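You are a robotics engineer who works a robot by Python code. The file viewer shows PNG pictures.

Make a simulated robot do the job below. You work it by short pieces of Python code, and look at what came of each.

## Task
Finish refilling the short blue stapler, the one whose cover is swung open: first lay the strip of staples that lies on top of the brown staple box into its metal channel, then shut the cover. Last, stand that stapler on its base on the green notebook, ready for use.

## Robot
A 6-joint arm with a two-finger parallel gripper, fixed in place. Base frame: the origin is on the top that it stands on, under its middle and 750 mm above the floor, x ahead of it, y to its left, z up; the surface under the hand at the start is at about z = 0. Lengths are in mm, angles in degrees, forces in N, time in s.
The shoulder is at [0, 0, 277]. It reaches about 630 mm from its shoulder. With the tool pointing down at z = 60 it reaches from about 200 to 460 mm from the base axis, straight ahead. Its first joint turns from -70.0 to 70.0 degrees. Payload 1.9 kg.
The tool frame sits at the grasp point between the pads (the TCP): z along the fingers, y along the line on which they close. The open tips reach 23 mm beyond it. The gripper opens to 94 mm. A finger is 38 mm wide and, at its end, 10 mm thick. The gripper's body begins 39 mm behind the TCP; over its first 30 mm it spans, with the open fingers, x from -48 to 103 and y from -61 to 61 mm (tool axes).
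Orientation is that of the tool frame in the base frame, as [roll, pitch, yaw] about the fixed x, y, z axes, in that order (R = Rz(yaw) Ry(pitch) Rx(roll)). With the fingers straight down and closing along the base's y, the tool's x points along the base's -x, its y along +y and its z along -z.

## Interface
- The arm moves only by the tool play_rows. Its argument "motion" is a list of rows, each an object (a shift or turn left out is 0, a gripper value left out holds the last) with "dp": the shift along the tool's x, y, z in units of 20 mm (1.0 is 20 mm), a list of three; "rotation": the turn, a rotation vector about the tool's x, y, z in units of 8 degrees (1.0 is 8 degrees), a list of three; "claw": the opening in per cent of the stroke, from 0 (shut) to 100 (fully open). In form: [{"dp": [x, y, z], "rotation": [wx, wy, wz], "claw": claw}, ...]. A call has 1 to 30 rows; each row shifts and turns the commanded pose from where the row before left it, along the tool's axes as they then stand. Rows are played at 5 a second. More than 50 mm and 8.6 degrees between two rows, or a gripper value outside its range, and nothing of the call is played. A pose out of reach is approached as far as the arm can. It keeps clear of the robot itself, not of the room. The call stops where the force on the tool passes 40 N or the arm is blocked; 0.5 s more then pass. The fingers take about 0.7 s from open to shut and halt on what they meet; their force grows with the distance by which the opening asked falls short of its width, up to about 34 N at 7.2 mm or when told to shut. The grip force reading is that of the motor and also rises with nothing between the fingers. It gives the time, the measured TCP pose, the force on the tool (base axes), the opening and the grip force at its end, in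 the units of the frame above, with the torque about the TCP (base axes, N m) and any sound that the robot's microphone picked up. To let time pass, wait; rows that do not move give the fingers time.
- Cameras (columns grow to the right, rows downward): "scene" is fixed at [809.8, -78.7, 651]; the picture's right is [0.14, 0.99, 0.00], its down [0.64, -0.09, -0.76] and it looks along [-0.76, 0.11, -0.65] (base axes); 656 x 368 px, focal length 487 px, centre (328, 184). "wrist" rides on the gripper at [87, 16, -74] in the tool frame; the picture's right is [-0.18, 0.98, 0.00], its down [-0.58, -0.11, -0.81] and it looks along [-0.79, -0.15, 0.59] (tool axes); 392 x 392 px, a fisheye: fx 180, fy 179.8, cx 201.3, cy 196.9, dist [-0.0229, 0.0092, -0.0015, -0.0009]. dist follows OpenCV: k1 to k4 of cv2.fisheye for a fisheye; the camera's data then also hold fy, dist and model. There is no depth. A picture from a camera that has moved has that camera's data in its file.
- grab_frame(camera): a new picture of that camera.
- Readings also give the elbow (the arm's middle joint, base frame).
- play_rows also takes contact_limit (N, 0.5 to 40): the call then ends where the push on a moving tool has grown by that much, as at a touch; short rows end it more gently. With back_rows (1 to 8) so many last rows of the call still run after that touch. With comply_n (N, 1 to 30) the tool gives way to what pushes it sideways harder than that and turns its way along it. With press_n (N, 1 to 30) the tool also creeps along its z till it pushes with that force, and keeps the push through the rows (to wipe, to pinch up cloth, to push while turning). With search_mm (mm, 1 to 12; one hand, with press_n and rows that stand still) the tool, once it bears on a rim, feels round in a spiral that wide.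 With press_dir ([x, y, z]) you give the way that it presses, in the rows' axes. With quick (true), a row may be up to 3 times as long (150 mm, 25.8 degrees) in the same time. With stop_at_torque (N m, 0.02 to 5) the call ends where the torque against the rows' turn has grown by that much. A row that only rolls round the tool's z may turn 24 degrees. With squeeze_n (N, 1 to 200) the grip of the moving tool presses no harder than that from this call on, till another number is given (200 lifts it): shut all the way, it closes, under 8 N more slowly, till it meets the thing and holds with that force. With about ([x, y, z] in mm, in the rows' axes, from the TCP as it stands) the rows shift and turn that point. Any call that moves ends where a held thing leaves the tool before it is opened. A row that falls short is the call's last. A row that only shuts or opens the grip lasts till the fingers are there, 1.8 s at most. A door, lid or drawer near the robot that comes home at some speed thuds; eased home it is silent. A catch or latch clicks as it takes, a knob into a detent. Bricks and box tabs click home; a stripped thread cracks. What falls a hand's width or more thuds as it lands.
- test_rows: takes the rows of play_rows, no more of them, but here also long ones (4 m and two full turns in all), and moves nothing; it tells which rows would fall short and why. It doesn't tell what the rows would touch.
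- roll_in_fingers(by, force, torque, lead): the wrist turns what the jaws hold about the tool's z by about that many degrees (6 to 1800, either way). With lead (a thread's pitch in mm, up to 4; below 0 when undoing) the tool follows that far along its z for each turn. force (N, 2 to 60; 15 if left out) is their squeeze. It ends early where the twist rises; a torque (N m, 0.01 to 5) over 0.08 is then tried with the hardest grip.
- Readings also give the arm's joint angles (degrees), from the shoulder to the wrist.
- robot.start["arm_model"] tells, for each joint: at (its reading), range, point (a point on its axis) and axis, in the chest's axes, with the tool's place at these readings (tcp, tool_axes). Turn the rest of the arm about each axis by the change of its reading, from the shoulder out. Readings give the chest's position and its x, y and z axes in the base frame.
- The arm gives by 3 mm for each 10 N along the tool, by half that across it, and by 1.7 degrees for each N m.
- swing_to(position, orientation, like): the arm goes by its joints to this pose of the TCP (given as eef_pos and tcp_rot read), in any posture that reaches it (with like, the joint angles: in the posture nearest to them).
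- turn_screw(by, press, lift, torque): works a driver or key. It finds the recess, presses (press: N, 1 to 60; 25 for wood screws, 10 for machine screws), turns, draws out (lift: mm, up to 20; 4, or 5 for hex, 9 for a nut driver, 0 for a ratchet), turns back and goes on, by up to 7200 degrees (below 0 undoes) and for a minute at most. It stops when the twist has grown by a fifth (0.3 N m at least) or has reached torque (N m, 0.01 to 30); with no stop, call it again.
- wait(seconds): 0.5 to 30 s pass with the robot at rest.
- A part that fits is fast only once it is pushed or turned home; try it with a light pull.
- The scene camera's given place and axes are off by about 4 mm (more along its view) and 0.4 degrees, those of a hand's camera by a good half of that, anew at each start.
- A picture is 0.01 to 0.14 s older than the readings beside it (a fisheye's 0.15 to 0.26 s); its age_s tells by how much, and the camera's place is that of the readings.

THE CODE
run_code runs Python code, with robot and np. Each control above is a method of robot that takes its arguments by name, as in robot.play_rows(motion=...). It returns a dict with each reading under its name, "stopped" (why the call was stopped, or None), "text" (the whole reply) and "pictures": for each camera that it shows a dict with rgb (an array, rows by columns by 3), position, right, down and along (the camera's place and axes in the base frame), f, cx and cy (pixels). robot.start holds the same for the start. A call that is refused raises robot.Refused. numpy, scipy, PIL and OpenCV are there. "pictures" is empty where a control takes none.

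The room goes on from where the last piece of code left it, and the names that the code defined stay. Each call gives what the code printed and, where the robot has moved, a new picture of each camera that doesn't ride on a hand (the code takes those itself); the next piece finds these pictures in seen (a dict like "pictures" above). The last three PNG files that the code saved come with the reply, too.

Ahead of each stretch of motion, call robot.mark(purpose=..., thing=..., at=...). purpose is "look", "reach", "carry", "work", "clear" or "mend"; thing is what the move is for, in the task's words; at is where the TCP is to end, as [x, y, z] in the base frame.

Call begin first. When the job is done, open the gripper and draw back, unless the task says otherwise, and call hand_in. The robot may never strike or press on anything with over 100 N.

Request:
begin()

```text
The code runs in /workdir/runs/start0.
clock: 0.0
eef_pos: [254.6, -112.2, 266.5]
tcp_rot: [179.9, -0.1, 180.0]
force: [0.1, -0.2, 0.4]
torque: [0.01, 0.01, 0.0]
gripper_width: 94.0
grip_force: 0.0
joint angles: [23.7, 15.8, 0.0, 105.9, -18.8, 68.4, -42.5]
elbow: [84.4, -36.0, 520.4]
chest position: [-0.5, -0.1, 277.0]
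chest axes: [[1.0, 0.0004, 0.0], [-0.0004, 1.0, 0.0], [0.0, 0.0, 1.0]]
at 0 s; pictures: scene
```

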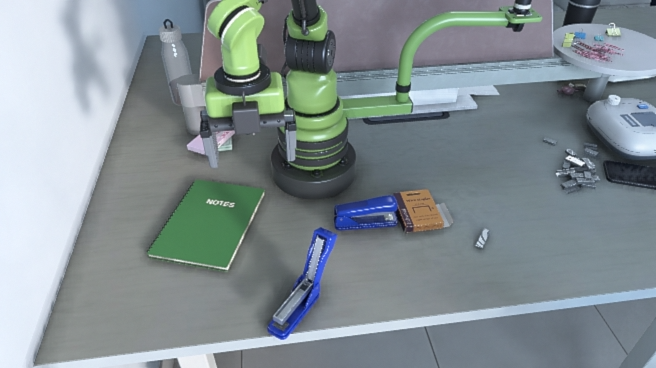

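```python
from PIL import Image
import cv2, json
print({k:v for k,v in robot.start.items() if k not in('pictures',)})
s=robot.grab_frame(camera='scene')
print(s.keys())
w=robot.grab_frame(camera='wrist')
def P(r,c):
    return r['pictures'][c] if 'pictures' in r else r
sp=P(s,'scene'); wp=P(w,'wrist')
print({k:v for k,v in sp.items() if k!='rgb'});print({k:v for k,v in wp.items() if k!='rgb'})
def crop(img,box,sc,name):
    im=Image.fromarray(img).crop(box); im=im.resize((im.width*sc,im.height*sc),Image.LANCZOS); im.save(name)
crop(sp['rgb'],(250,170,510,350),5,'a.png')
crop(wp['rgb'],(0,0,392,392),3,'b.png')
```

```text
{'stopped': None, 'text': 'clock: 0.0\neef_pos: [254.6, -112.2, 266.5]\ntcp_rot: [179.9, -0.1, 180.0]\nforce: [0.1, -0.2, 0.4]\ntorque: [0.01, 0.01, 0.0]\ngripper_width: 94.0\ngrip_force: 0.0\njoint angles: [23.7, 15.8, 0.0, 105.9, -18.8, 68.4, -42.5]\nelbow: [84.4, -36.0, 520.4]\nchest position: [-0.5, -0.1, 277.0]\nchest axes: [[1.0, 0.0004, 0.0], [-0.0004, 1.0, 0.0], [0.0, 0.0, 1.0]]', 'clock': 0.0, 'eef_pos': [254.6, -112.2, 266.5], 'tcp_rot': [179.9, -0.1, 180.0], 'force': [0.1, -0.2, 0.4], 'torque': [0.01, 0.01, 0.0], 'gripper_width': 94.0, 'grip_force': 0.0, 'joint angles': [23.7, 15.8, 0.0, 105.9, -18.8, 68.4, -42.5], 'elbow': [84.4, -36.0, 520.4], 'chest position': [-0.5, -0.1, 277.0], 'chest axes': [[1.0, 0.0004, 0.0], [-0.0004, 1.0, 0.0], [0.0, 0.0, 1.0]], 'arm_model': {'at': [23.72, 15.78, 0.0, 105.92, -18.78, 68.43, -42.51], 'range': [[-68.0, 68.0], [-84.0, 118.0], [0.0, 0.0], [2.0, 147.0], [-164.0, 164.0], [-164.0, 164.0], [-172.0, 172.0]], 'point': [[0.0, 0.0, -107.0], [0.0, 0.0, 0.0], [19.2, -8.5, 74.4], [85.6, -37.6, 241.3], [147.7, -64.9, 228.0], [254.9, -112.0, 155.7], [255.0, -112.0, 95.7]], 'axis': [[0.0, 0.0, -1.0], [0.4022, 0.9155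, 0.0], [0.0, 0.0, 0.0], [0.4022, 0.9155, 0.0], [0.779, -0.3422, -0.5254], [0.5853, 0.6383, -0.5], [0.0005, -0.0001, -1.0]], 'slides': [False, False, False, False, False, False, False], 'tcp': [255.0, -112.0, -11.3], 'tool_axes': [[-1.0, 0.0, -0.0005], [0.0, 1.0, -0.0001], [0.0005, -0.0001, -1.0]]}}
dict_keys(['stopped', 'text', 'taken', 'pictures'])
{'position': array([809.8, -78.7, 651. ]), 'right': array([0.1406, 0.9901, 0.    ]), 'down': array([ 0.6392, -0.0908, -0.7636]), 'along': array([-0.7561,  0.1074, -0.6456]), 'f': 487.2, 'cx': 328.0, 'cy': 184.0, 'age_s': 0.028}
{'position': array([167.2, -95.9, 338. ]), 'right': array([ 1.856e-01,  9.826e-01, -5.000e-04]), 'down': array([ 0.5803, -0.1091,  0.807 ]), 'along': array([ 0.7929, -0.1501, -0.5906]), 'f': 180.0, 'cx': 201.3, 'cy': 196.9, 'fy': 179.8, 'dist': array([-0.0229,  0.0092, -0.0015, -0.0009]), 'model': 'fisheye', 'age_s': 0.185}
at 0 s; pictures: a.png, b.png
```

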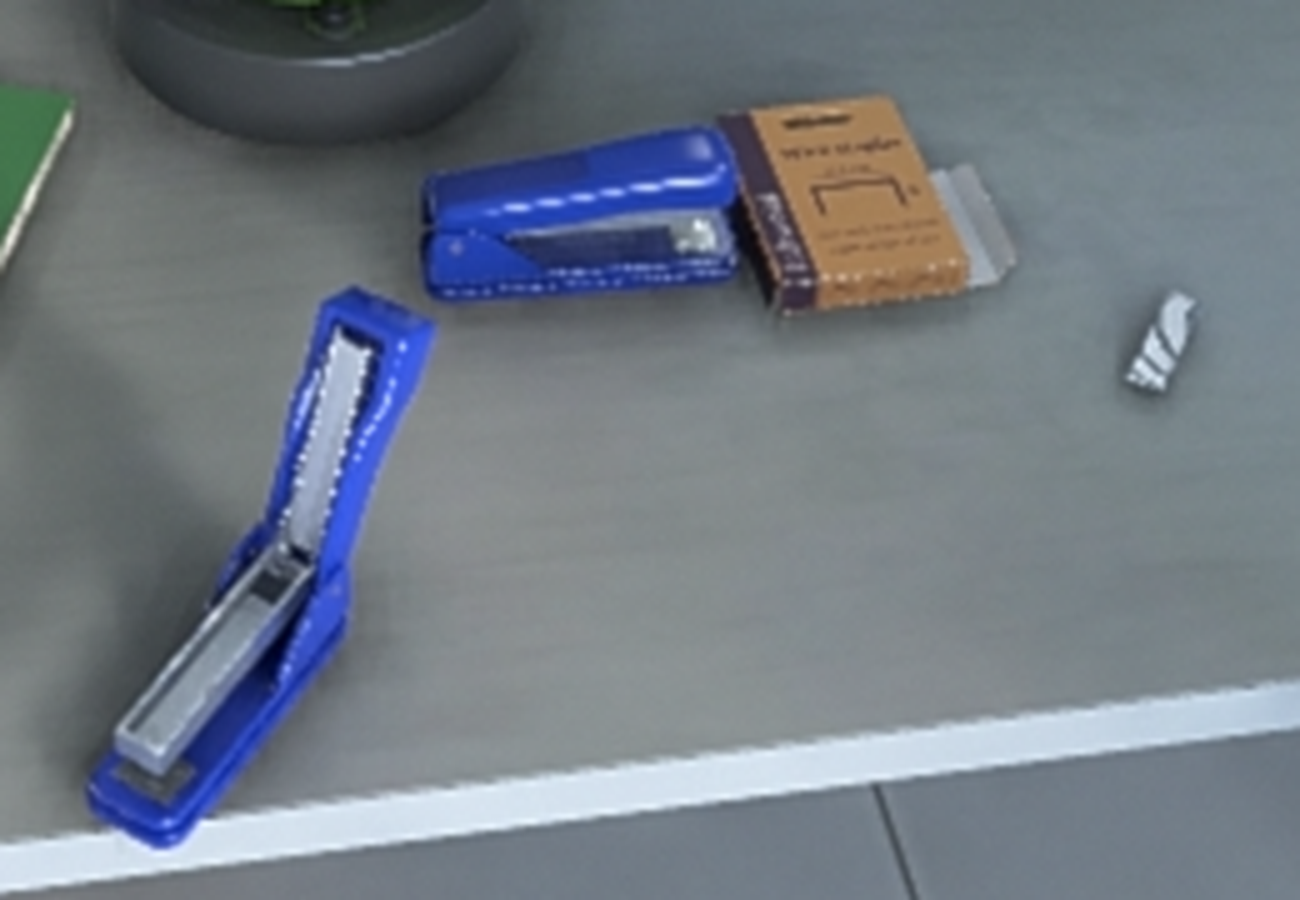

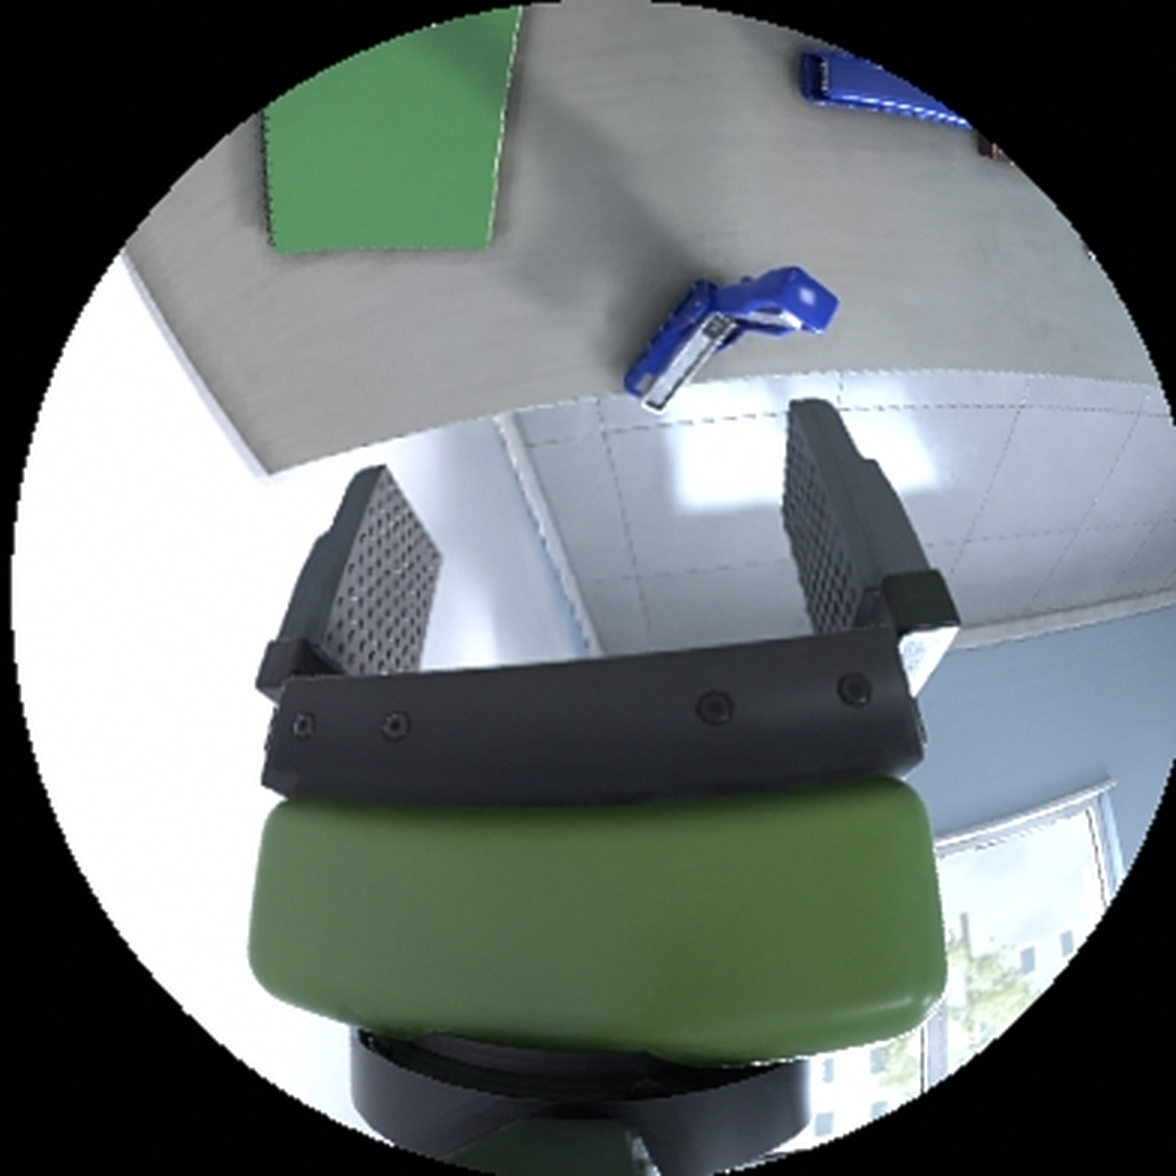

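```python
def avg(cam,n=8):
    fr=[P(robot.grab_frame(camera=cam),cam) for i in range(n)]
    p=dict(fr[-1]); p['rgb']=np.clip(np.mean([f['rgb'].astype(float) for f in fr],0)+.5,0,255).astype(np.uint8)
    return p
S0=avg('scene',12); W0=avg('wrist',6)
crop(S0['rgb'],(0,0,656,368),2,'a.png')
crop(S0['rgb'],(380,175,470,245),14,'b.png')
crop(S0['rgb'],(255,220,355,345),10,'c.png')
```

```text
at 0 s; pictures: a.png, b.png, c.png
```

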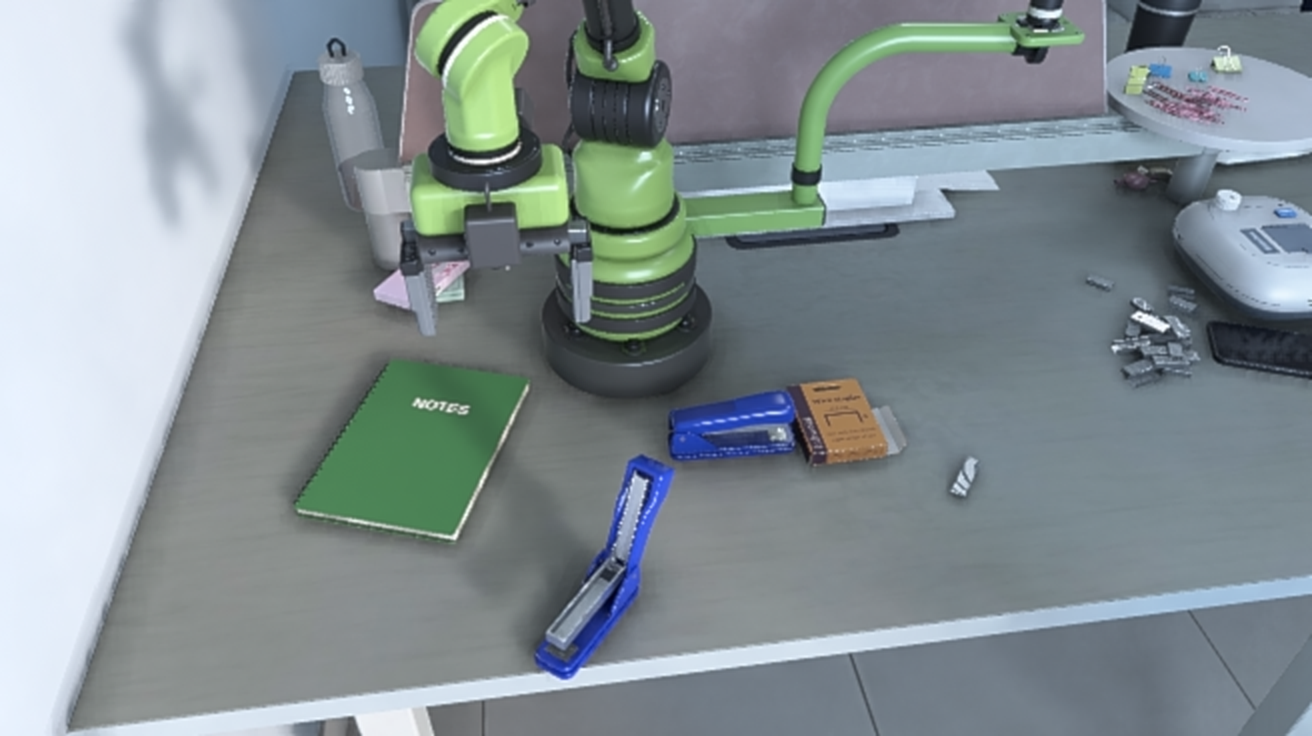

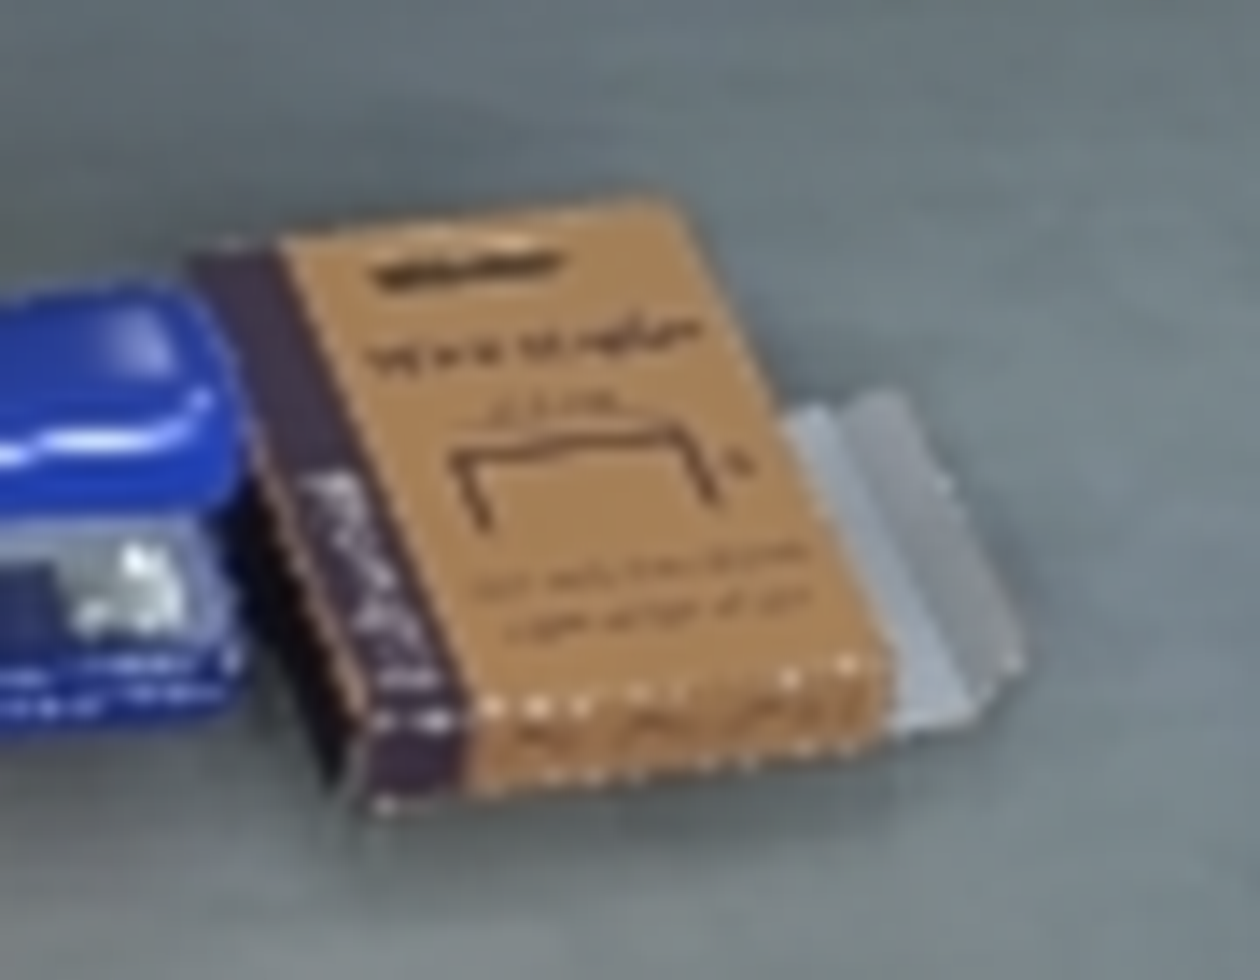

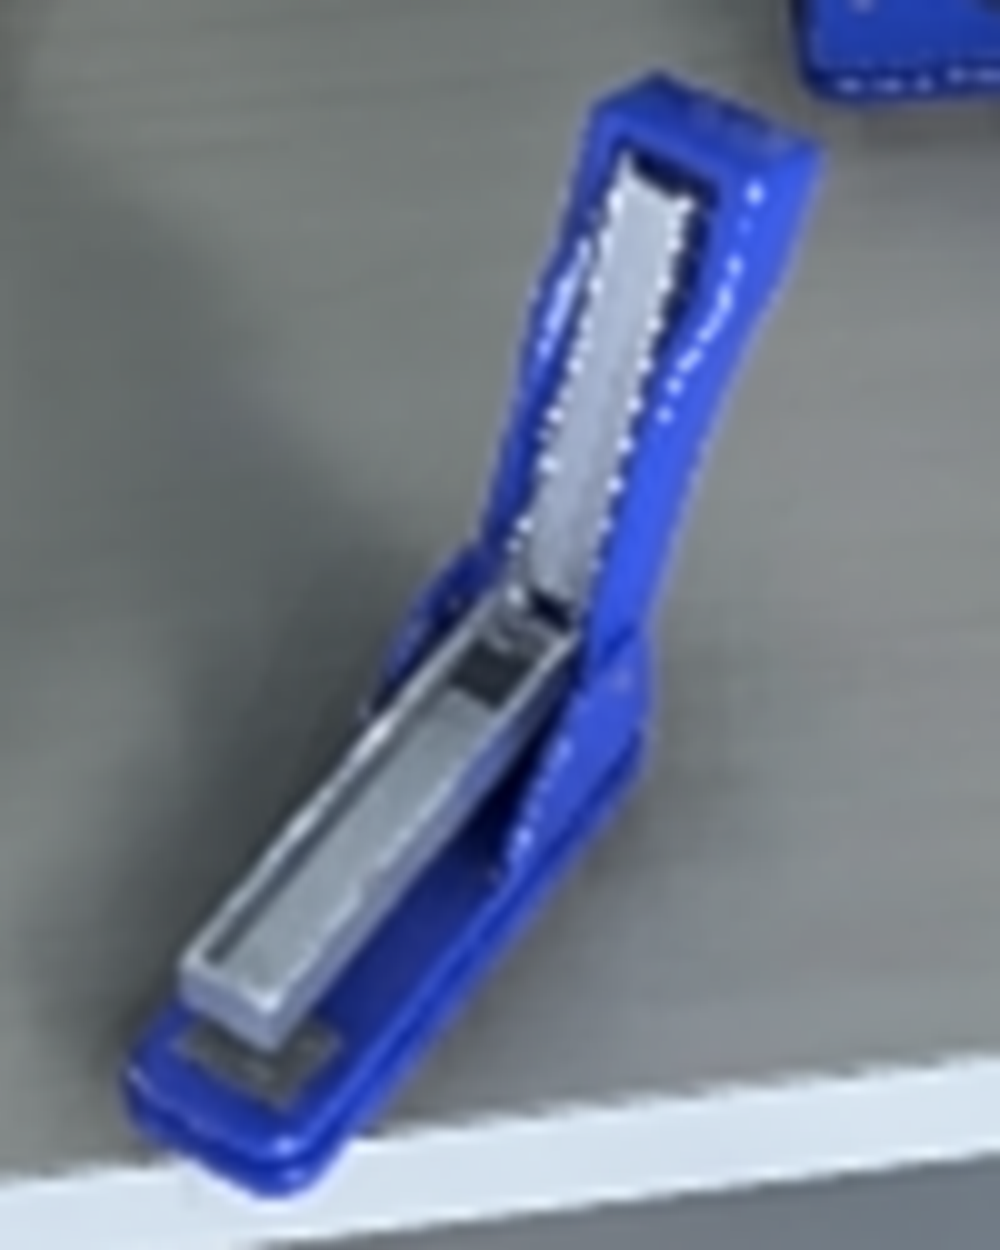

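```python
from scipy.spatial.transform import Rotation as Rot
def ray(p,u,v):
    if p.get('model')=='fisheye':
        K=np.array([[p['f'],0,p['cx']],[0,p['fy'],p['cy']],[0,0,1]])
        x=(u-p['cx'])/p['f']; y=(v-p['cy'])/p['fy']; td=np.hypot(x,y); th=td; k=p['dist']
        for i in range(20): th=td/(1+k[0]*th**2+k[1]*th**4+k[2]*th**6+k[3]*th**8)
        d=np.array([x/td*np.sin(th),y/td*np.sin(th),np.cos(th)])
    else:
        d=np.array([(u-p['cx'])/p['f'],(v-p['cy'])/p['f'],1])
    D=d[0]*np.array(p['right'])+d[1]*np.array(p['down'])+d[2]*np.array(p['along'])
    return np.array(p['position'],float),D/np.linalg.norm(D)
def onz(p,u,v,z):
    o,d=ray(p,u,v); return o+d*(z-o[2])/d[2]
def proj(p,X):
    X=np.atleast_2d(X)-np.array(p['position']); c=np.stack([X@p['right'],X@p['down'],X@p['along']],1)
    if p.get('model')=='fisheye':
        r=np.hypot(c[:,0],c[:,1]); th=np.arctan2(r,c[:,2]); k=p['dist']
        td=th*(1+k[0]*th**2+k[1]*th**4+k[2]*th**6+k[3]*th**8)
        return np.stack([p['cx']+p['f']*td*c[:,0]/r,p['cy']+p['fy']*td*c[:,1]/r],1)
    return np.stack([p['cx']+p['f']*c[:,0]/c[:,2],p['cy']+p['f']*c[:,1]/c[:,2]],1)
def tri(obs):
    A=np.zeros((3,3));b=np.zeros(3);L=[]
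    for p,u,v in obs:
        o,d=ray(p,u,v);M=np.eye(3)-np.outer(d,d);A+=M;b+=M@o;L.append((M,o))
    X=np.linalg.solve(A,b);return X,[round(float(np.linalg.norm(M@(X-o))),2) for M,o in L]
np.set_printoptions(precision=1,suppress=True)
def cp(box,sc,x,y): return box[0]+x/sc-.5,box[1]+y/sc-.5
B=(380,175)
for n,(x,y),z in [('bl',(370,810),0),('br',(890,745),0),('tl_near',(370,720),16),('tr_near',(890,660),16),('tl_far',(185,255),16),('tr_far',(670,195),16),('w0',(325,480),18),('w1',(415,690),18)]:
    print(n,onz(S0,*cp(B,14,x,y),z))
for n,(u,v),z in [('shiny',(482,238),4),('nb1',(195,180),8),('nb2',(264,189),8),('nb3',(228,268),8),('nb4',(148,254),8),('edge',(200,347),0),('edge',(500,309),0),('st2',(336,229),0),('st2',(397,225),0)]:
    print(n,onz(S0,u,v,z))
C=(255,220)
print(tri([(S0,*cp(C,10,230,985)),(W0,652/3,407/3)]))
print(tri([(S0,*cp(C,10,490,675)),(W0,714/3,328/3)]))
print(tri([(S0,*cp(C,10,720,125)),(W0,818/3,300/3)]))
crop(S0['rgb'],(465,220,500,258),24,'a.png')
crop(W0['rgb'],(200,80,290,145),14,'b.png')
crop(W0['rgb'],(255,5,365,85),10,'c.png')
```

```text
bl [205. 153.   0.]
br [203.1 225.    0. ]
tl_near [204.  151.6  16. ]
tr_near [202.8 222.5  16. ]
tl_far [110.5 149.9  16. ]
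tr_far [107.6 221.5  16. ]
w0 [160.5 156.8  18. ]
w1 [201.4 158.1  18. ]
shiny [242.  284.8   4. ]
nb1 [   5.5 -241.8    8. ]
nb2 [  54.1 -101.9    8. ]
nb3 [ 251.6 -170.9    8. ]
nb4 [ 200.1 -309.8    8. ]
edge [ 391.4 -211.     0. ]
edge [390.1 256.8   0. ]
st2 [178.2  26.1   0. ]
st2 [184.  141.4   0. ]
(array([378.4, -98.1,  30.5]), [4.71, 4.71])
(array([324.7, -52.5,  27. ]), [3.5, 3.5])
(array([277.4,  -8.5,  96.3]), [3.24, 3.24])
at 0 s; pictures: a.png, b.png, c.png
```

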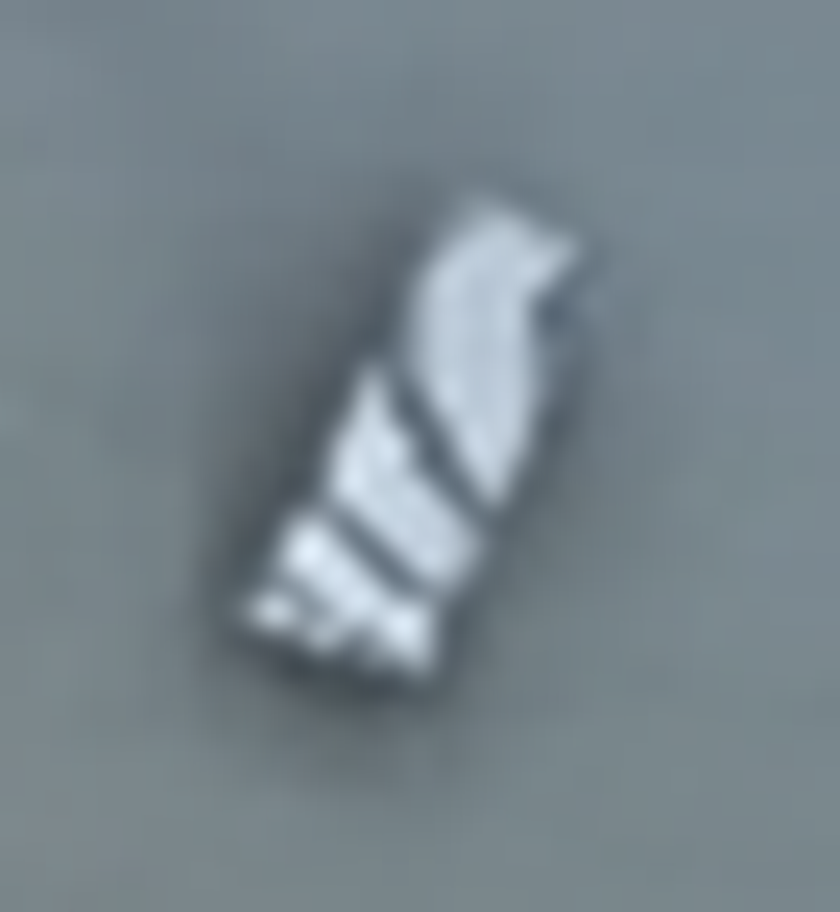

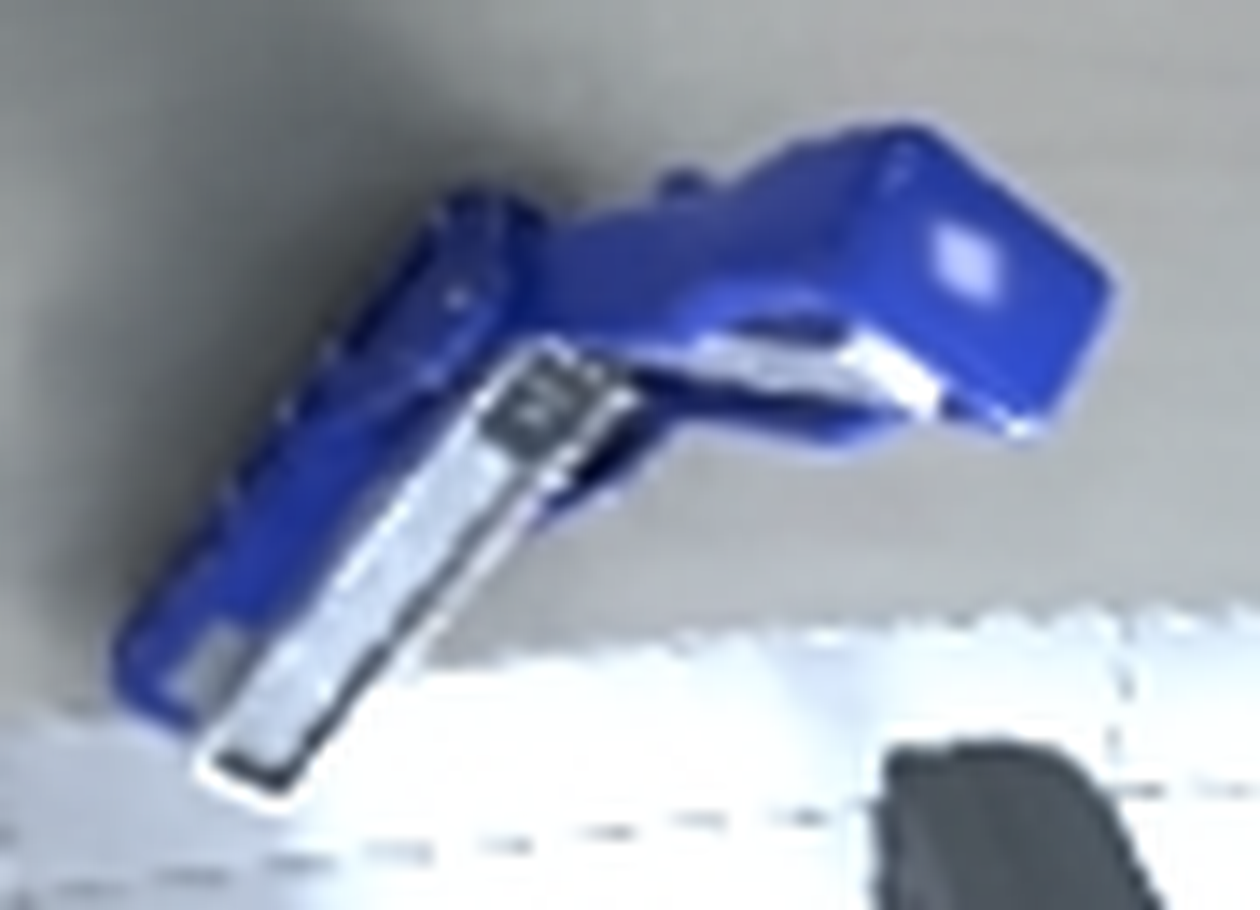

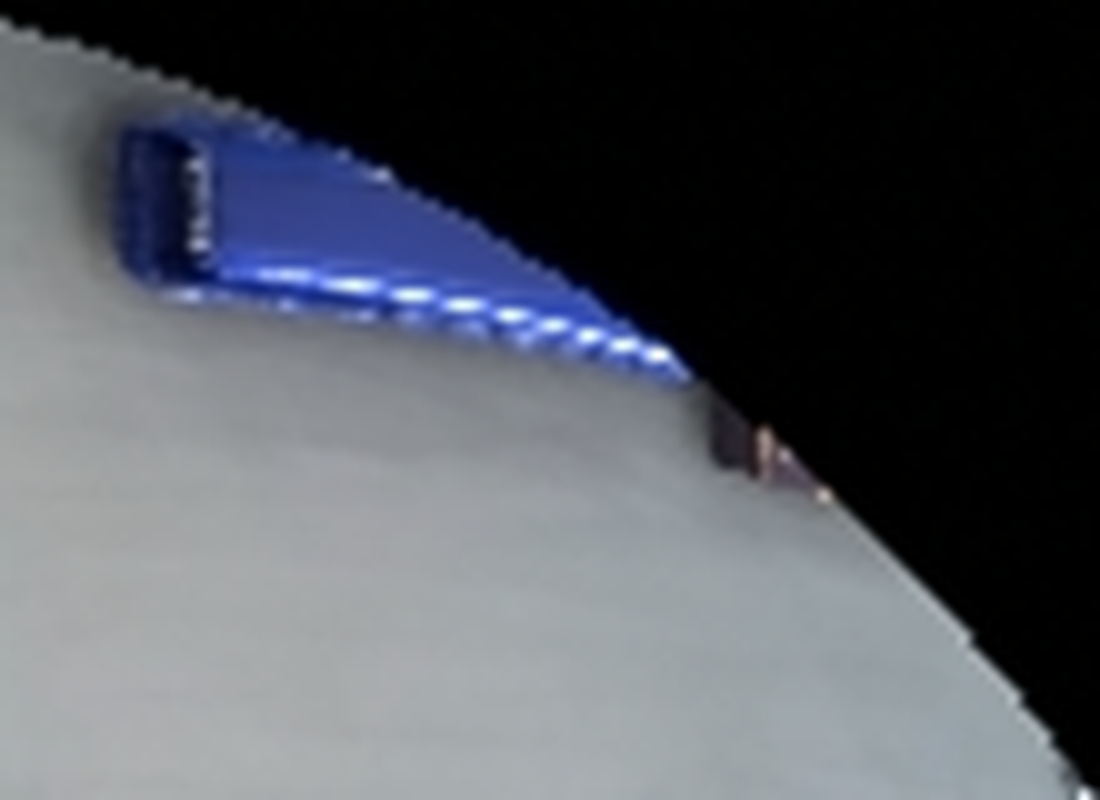

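```python
from scipy.spatial.transform import Slerp
state={'r':robot.start}
def RofT(r): return Rot.from_euler('xyz',r['tcp_rot'],degrees=True)
R0=Rot.from_matrix(np.diag([-1.,1,-1]))
def Rz(a): return Rot.from_euler('z',a,degrees=True)
def ori(yaw,tilt=0,roll=0):  # tilt about tool y
    return Rz(yaw)*R0*Rot.from_euler('y',tilt,degrees=True)*Rot.from_euler('x',roll,degrees=True)
def rows_from(poses,p0,r0,claws=None):
    rows=[];p=np.array(p0,float);r=r0
    for i,(q,s) in enumerate(poses):
        row={'dp':(r.inv().apply(q-p)/20).tolist(),'rotation':(np.degrees((r.inv()*s).as_rotvec())/8).tolist()}
        if claws is not None and claws[i] is not None: row['claw']=float(claws[i])
        rows.append(row);p=q;r=s
    return rows
def ease(n):
    t=np.arange(1,n+1)/n
    return 0.35*t+0.65*(0.5-0.5*np.cos(np.pi*t))
def cur():
    r=state['r']; return np.array(r['eef_pos'],float),RofT(r)
def plan(pos,R,via=None,claw=None,v=32,wv=6,n=None,start=None):
    p0,r0=start if start is not None else cur(); pos=np.array(pos,float)
    ctrl=[p0]+([np.array(x,float) for x in via] if via else [])+[pos]
    def bez(t):
        c=ctrl
        while len(c)>1: c=[(1-t)*a+t*b for a,b in zip(c[:-1],c[1:])]
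        return c[0]
    ts=np.linspace(0,1,200);pts=np.array([bez(t) for t in ts]);sl=np.r_[0,np.cumsum(np.linalg.norm(np.diff(pts,axis=0),axis=1))]
    ang=np.degrees((r0.inv()*R).magnitude())
    if n is None: n=int(max(2,np.ceil(sl[-1]/v),np.ceil(ang/wv)))
    S=Slerp([0,1],Rot.concatenate([r0,R]));e=np.clip(ease(n),0,1)
    poses=[(bez(np.interp(x*sl[-1],sl,ts)) if sl[-1]>1e-6 else pos,S(x)) for x in e]
    claws=None
    if claw is not None:
        c0=state['r']['gripper_width']/.94; claws=[np.clip(c0+(claw-c0)*min(1,x*1.3),0,100) for x in e]
    return rows_from(poses,p0,r0,claws)
def play(rows,**k):
    r=robot.play_rows(motion=rows,**k);state['r']=r;print(r['text']);return r
rows=plan([205,160,140],ori(30),via=[[255,60,240]])
print(len(rows));t=robot.test_rows(motion=rows);print(t['text'])
```

```text
10
every row is in reach
at 0 s; pictures: scene
```

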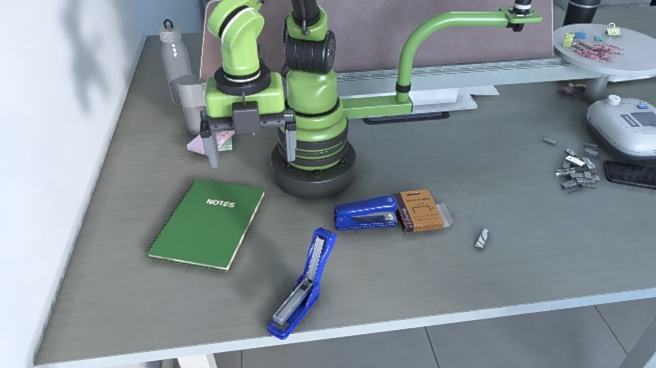

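```python
robot.mark(purpose='reach',thing='strip of staples on the brown staple box',at=[205,160,140])
play(rows)
W1=avg('wrist',6);S1=avg('scene',6)
crop(W1['rgb'],(0,0,392,392),3,'a.png')
```

```text
clock: 2.6
eef_pos: [204.1, 158.8, 137.6]
tcp_rot: [-179.7, 0.1, -149.9]
force: [-0.4, -0.8, -1.4]
torque: [0.0, -0.01, 0.01]
gripper_width: 94.0
grip_force: 0.1
joint angles: [-38.1, 32.1, 0.0, 125.1, -7.6, 26.3, 2.3]
elbow: [123.7, 99.1, 483.8]
joints allow a turn about the tool's z of: [170.0, -170.0]
chest position: [-0.5, -0.1, 277.0]
chest axes: [[1.0, 0.0, 0.0], [0.0, 1.0, 0.0], [0.0, 0.0, 1.0]]
at 3 s; pictures: scene, a.png
```

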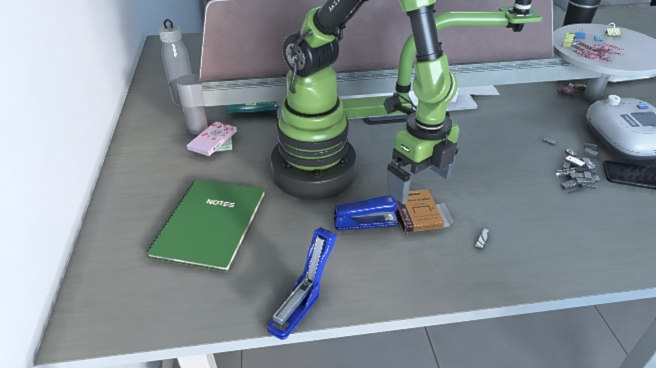

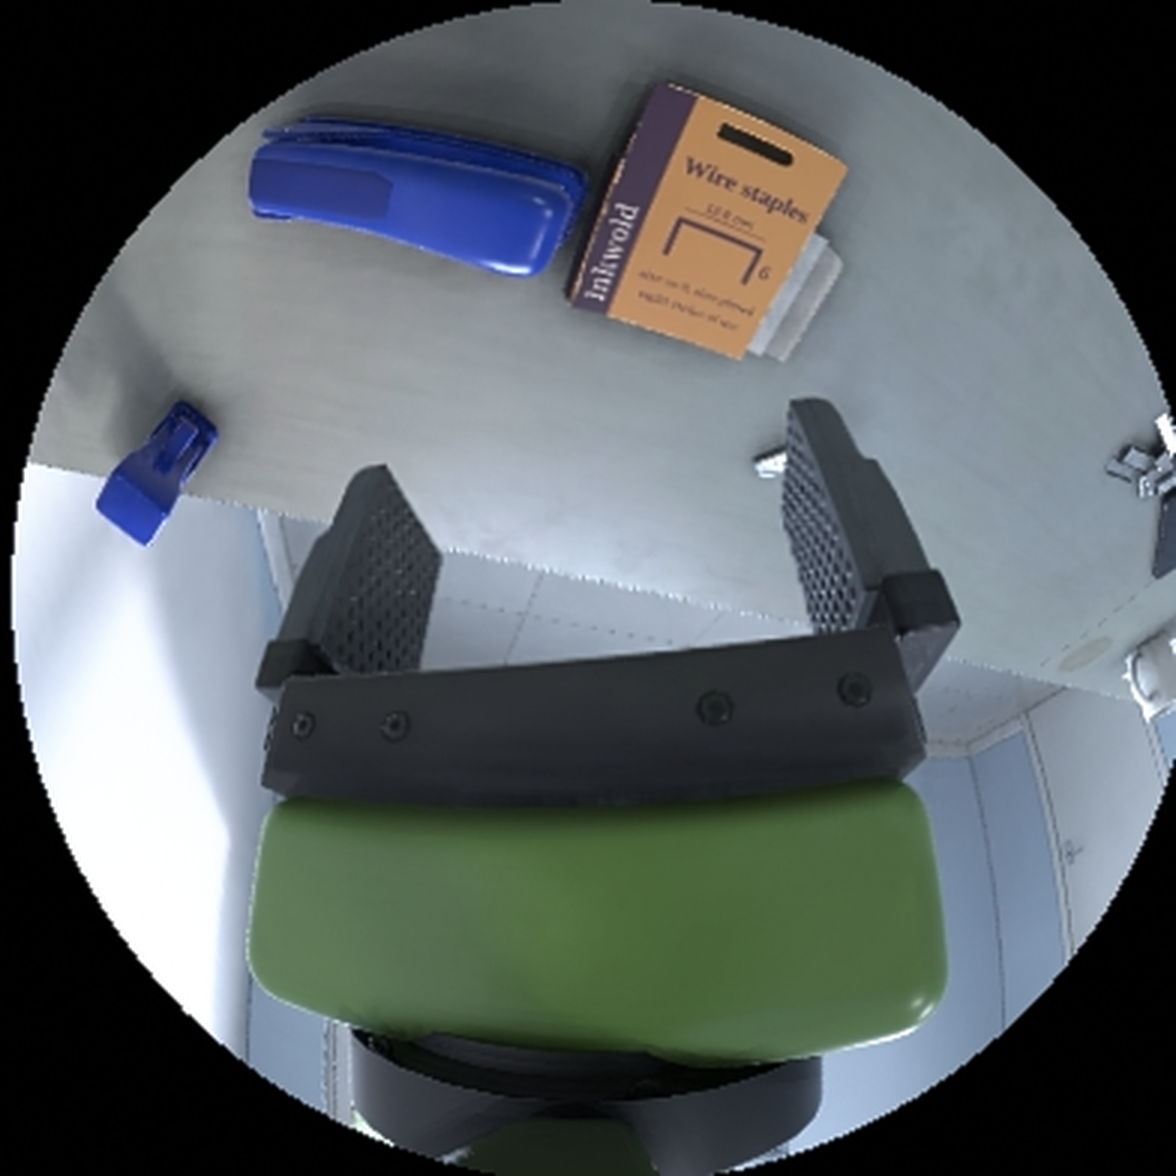

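```python
W1=avg('wrist',12)
crop(W1['rgb'],(180,20,295,130),11,'a.png')
crop(W1['rgb'],(240,135,280,175),24,'b.png')
crop(S1['rgb'],(520,120,630,205),11,'c.png')
```

```text
at 3 s; pictures: a.png, b.png, c.png
```

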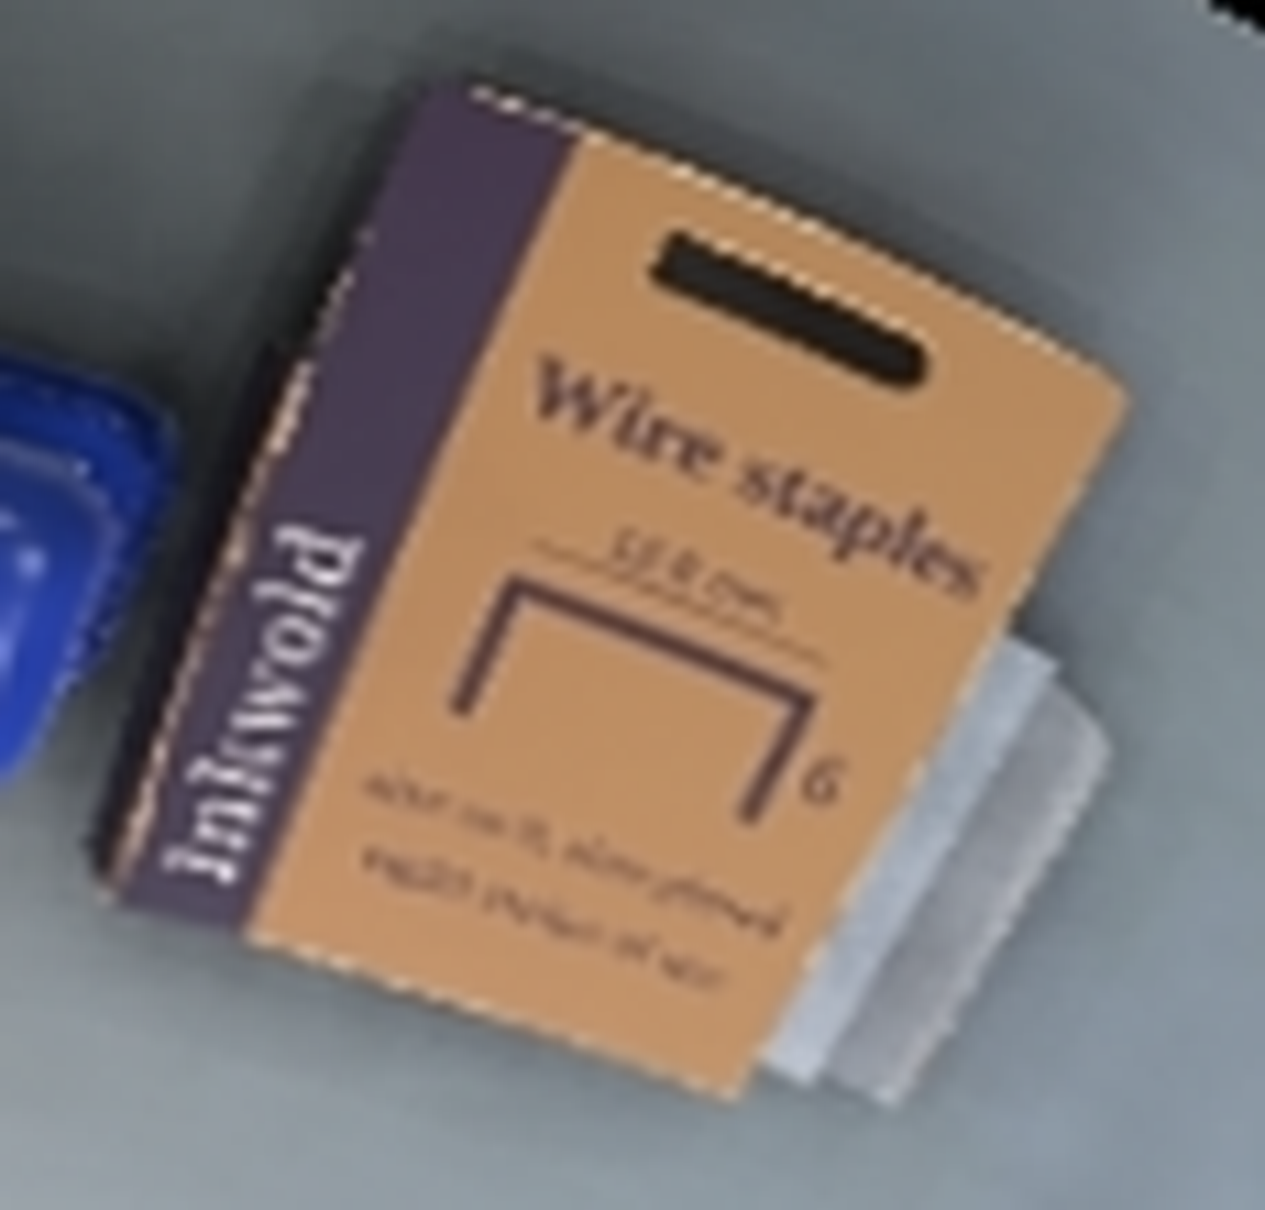

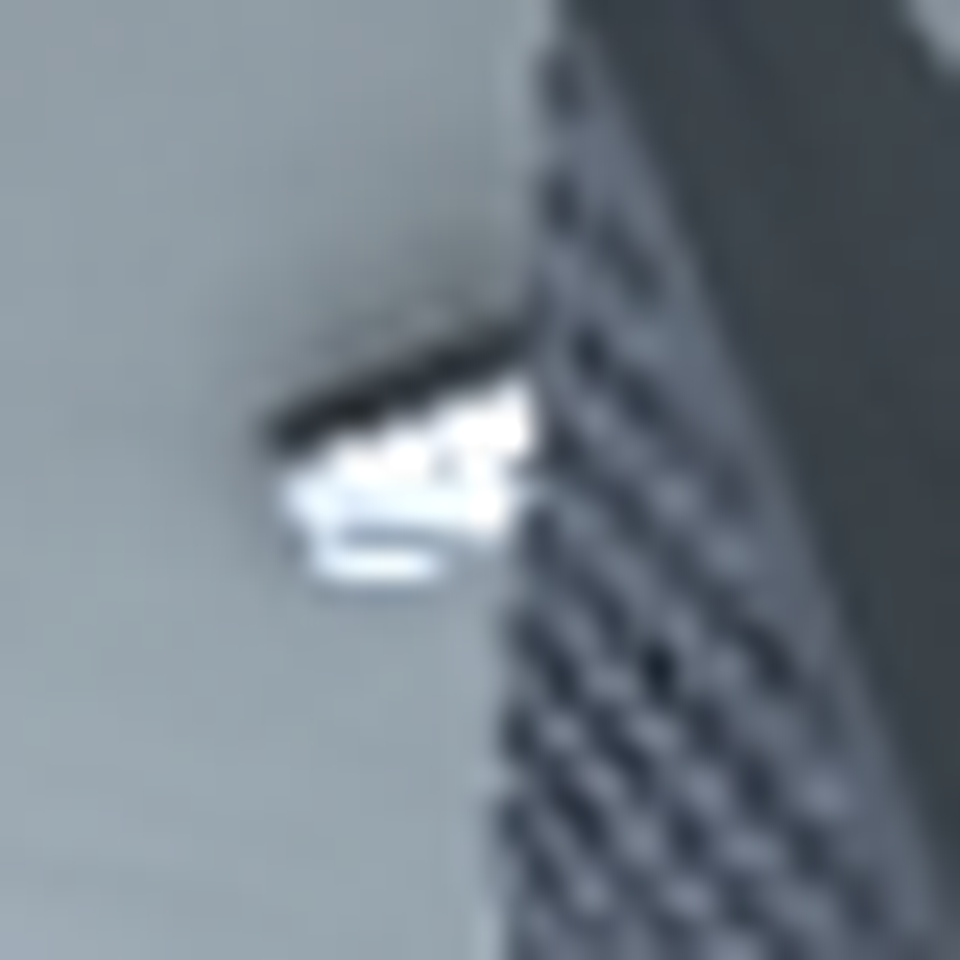

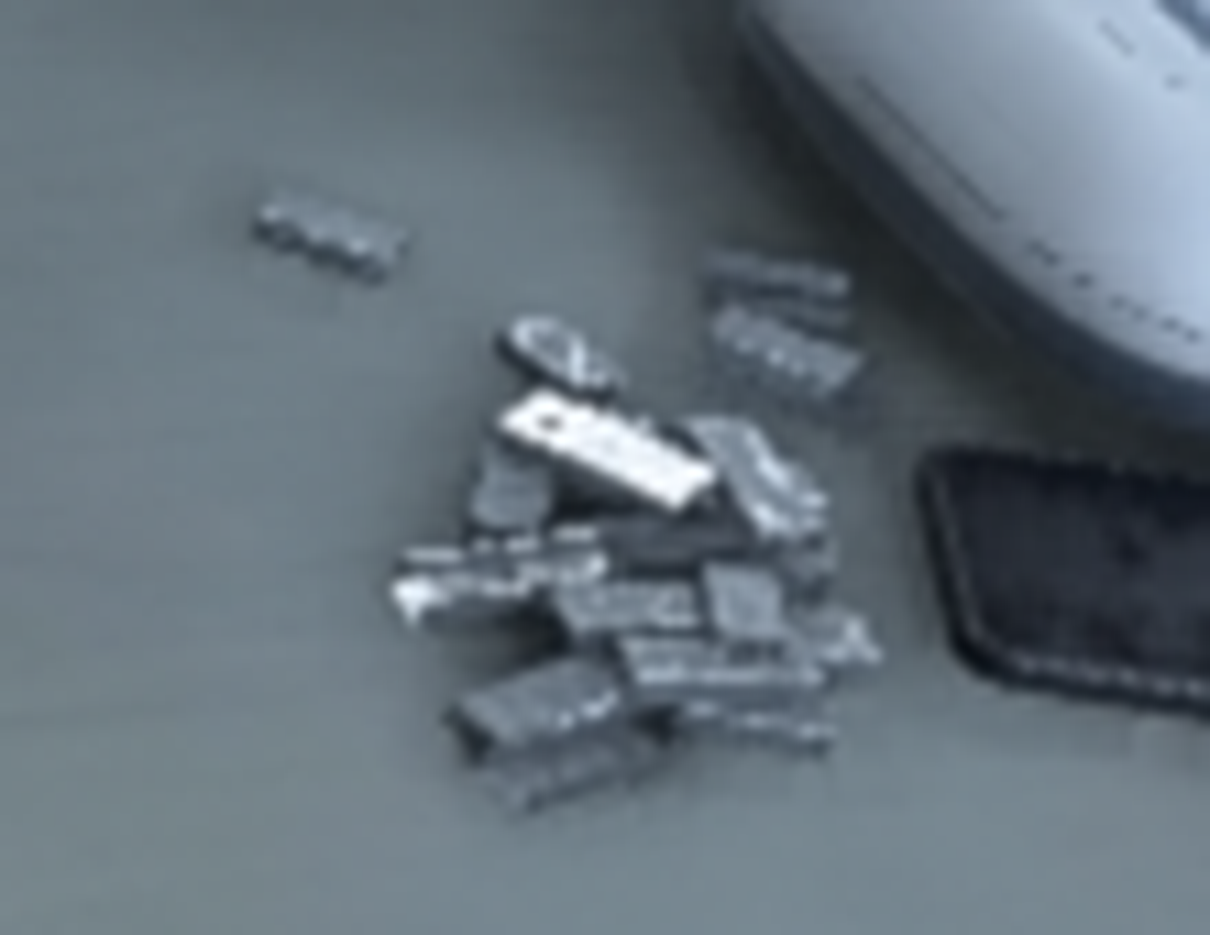

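```python
A=(180,20);B=(380,175)
prs={'box near right top':((890,660),(738,1100)),'box near left top':((370,720),(112,893)),'tab far right':((672,195),(1130,395)),'tab far left':((185,255),(435,78)),
'band near':((975,715),(815,1085)),'band far':((830,405),(1057,662)),'tuck near':((1025,660),(893,1103)),'tuck far':((900,395),(1110,750)),
'print L':((455,460),(513,580)),'print R':((680,432),(815,700)),'slot L':((372,277),(655,255)),'slot R':((570,260),(928,368))}
for n,(a,b) in prs.items(): print(n,tri([(S0,*cp(B,14,*a)),(W1,*cp(A,11,*b))]))
D=(465,220)
for x,y in [(480,190),(590,245),(430,675),(240,612)]: print(onz(S0,*cp(D,24,x,y),6))
E=(240,135)
for x,y in [(275,485),(315,585),(525,375),(262,435),(520,320)]: print(onz(W1,*cp(E,24,x,y),6),onz(W1,*cp(E,24,x,y),0))
crop(S1['rgb'],(0,0,656,368),2,'a.png')
crop(S1['rgb'],(170,90,300,170),9,'b.png')
```

```text
box near right top (array([203.4, 218.9,  15.2]), [3.57, 3.57])
box near left top (array([204.3, 146.8,  16.5]), [4.48, 4.48])
tab far right (array([109.8, 216.7,  16.4]), [4.42, 4.42])
tab far left (array([112.2, 145.1,  18.3]), [3.99, 3.99])
band near (array([203. , 232.7,   2.3]), [3.85, 3.85])
band far (array([141.2, 231.8,   2. ]), [4.69, 4.69])
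tuck near (array([198.9, 240.2,   7.4]), [3.86, 3.86])
tuck far (array([146.5, 239.7,   7.7]), [4.4, 4.4])
print L (array([157.4, 171.5,  16. ]), [4.34, 4.34])
print R (array([156.3, 204.2,  15.2]), [3.97, 3.97])
slot L (array([120.5, 169.8,  17.5]), [4.26, 4.26])
slot R (array([118.5, 198.9,  14.2]), [4.81, 4.81])
[218.7 298.5   6. ]
[225.6 304.6   6. ]
[266.3 275.6   6. ]
[258.3 263.9   6. ]
[258.1 255.2   6. ] [262.1 258.9   0. ]
[264.5 262.1   6. ] [268.7 266.1  -0. ]
[243.6 265.5   6. ] [247.2 269.5  -0. ]
[254.8 252.3   6. ] [258.7 255.9   0. ]
[240.  262.7   6. ] [243.5 266.7   0. ]
at 3 s; pictures: a.png, b.png
```

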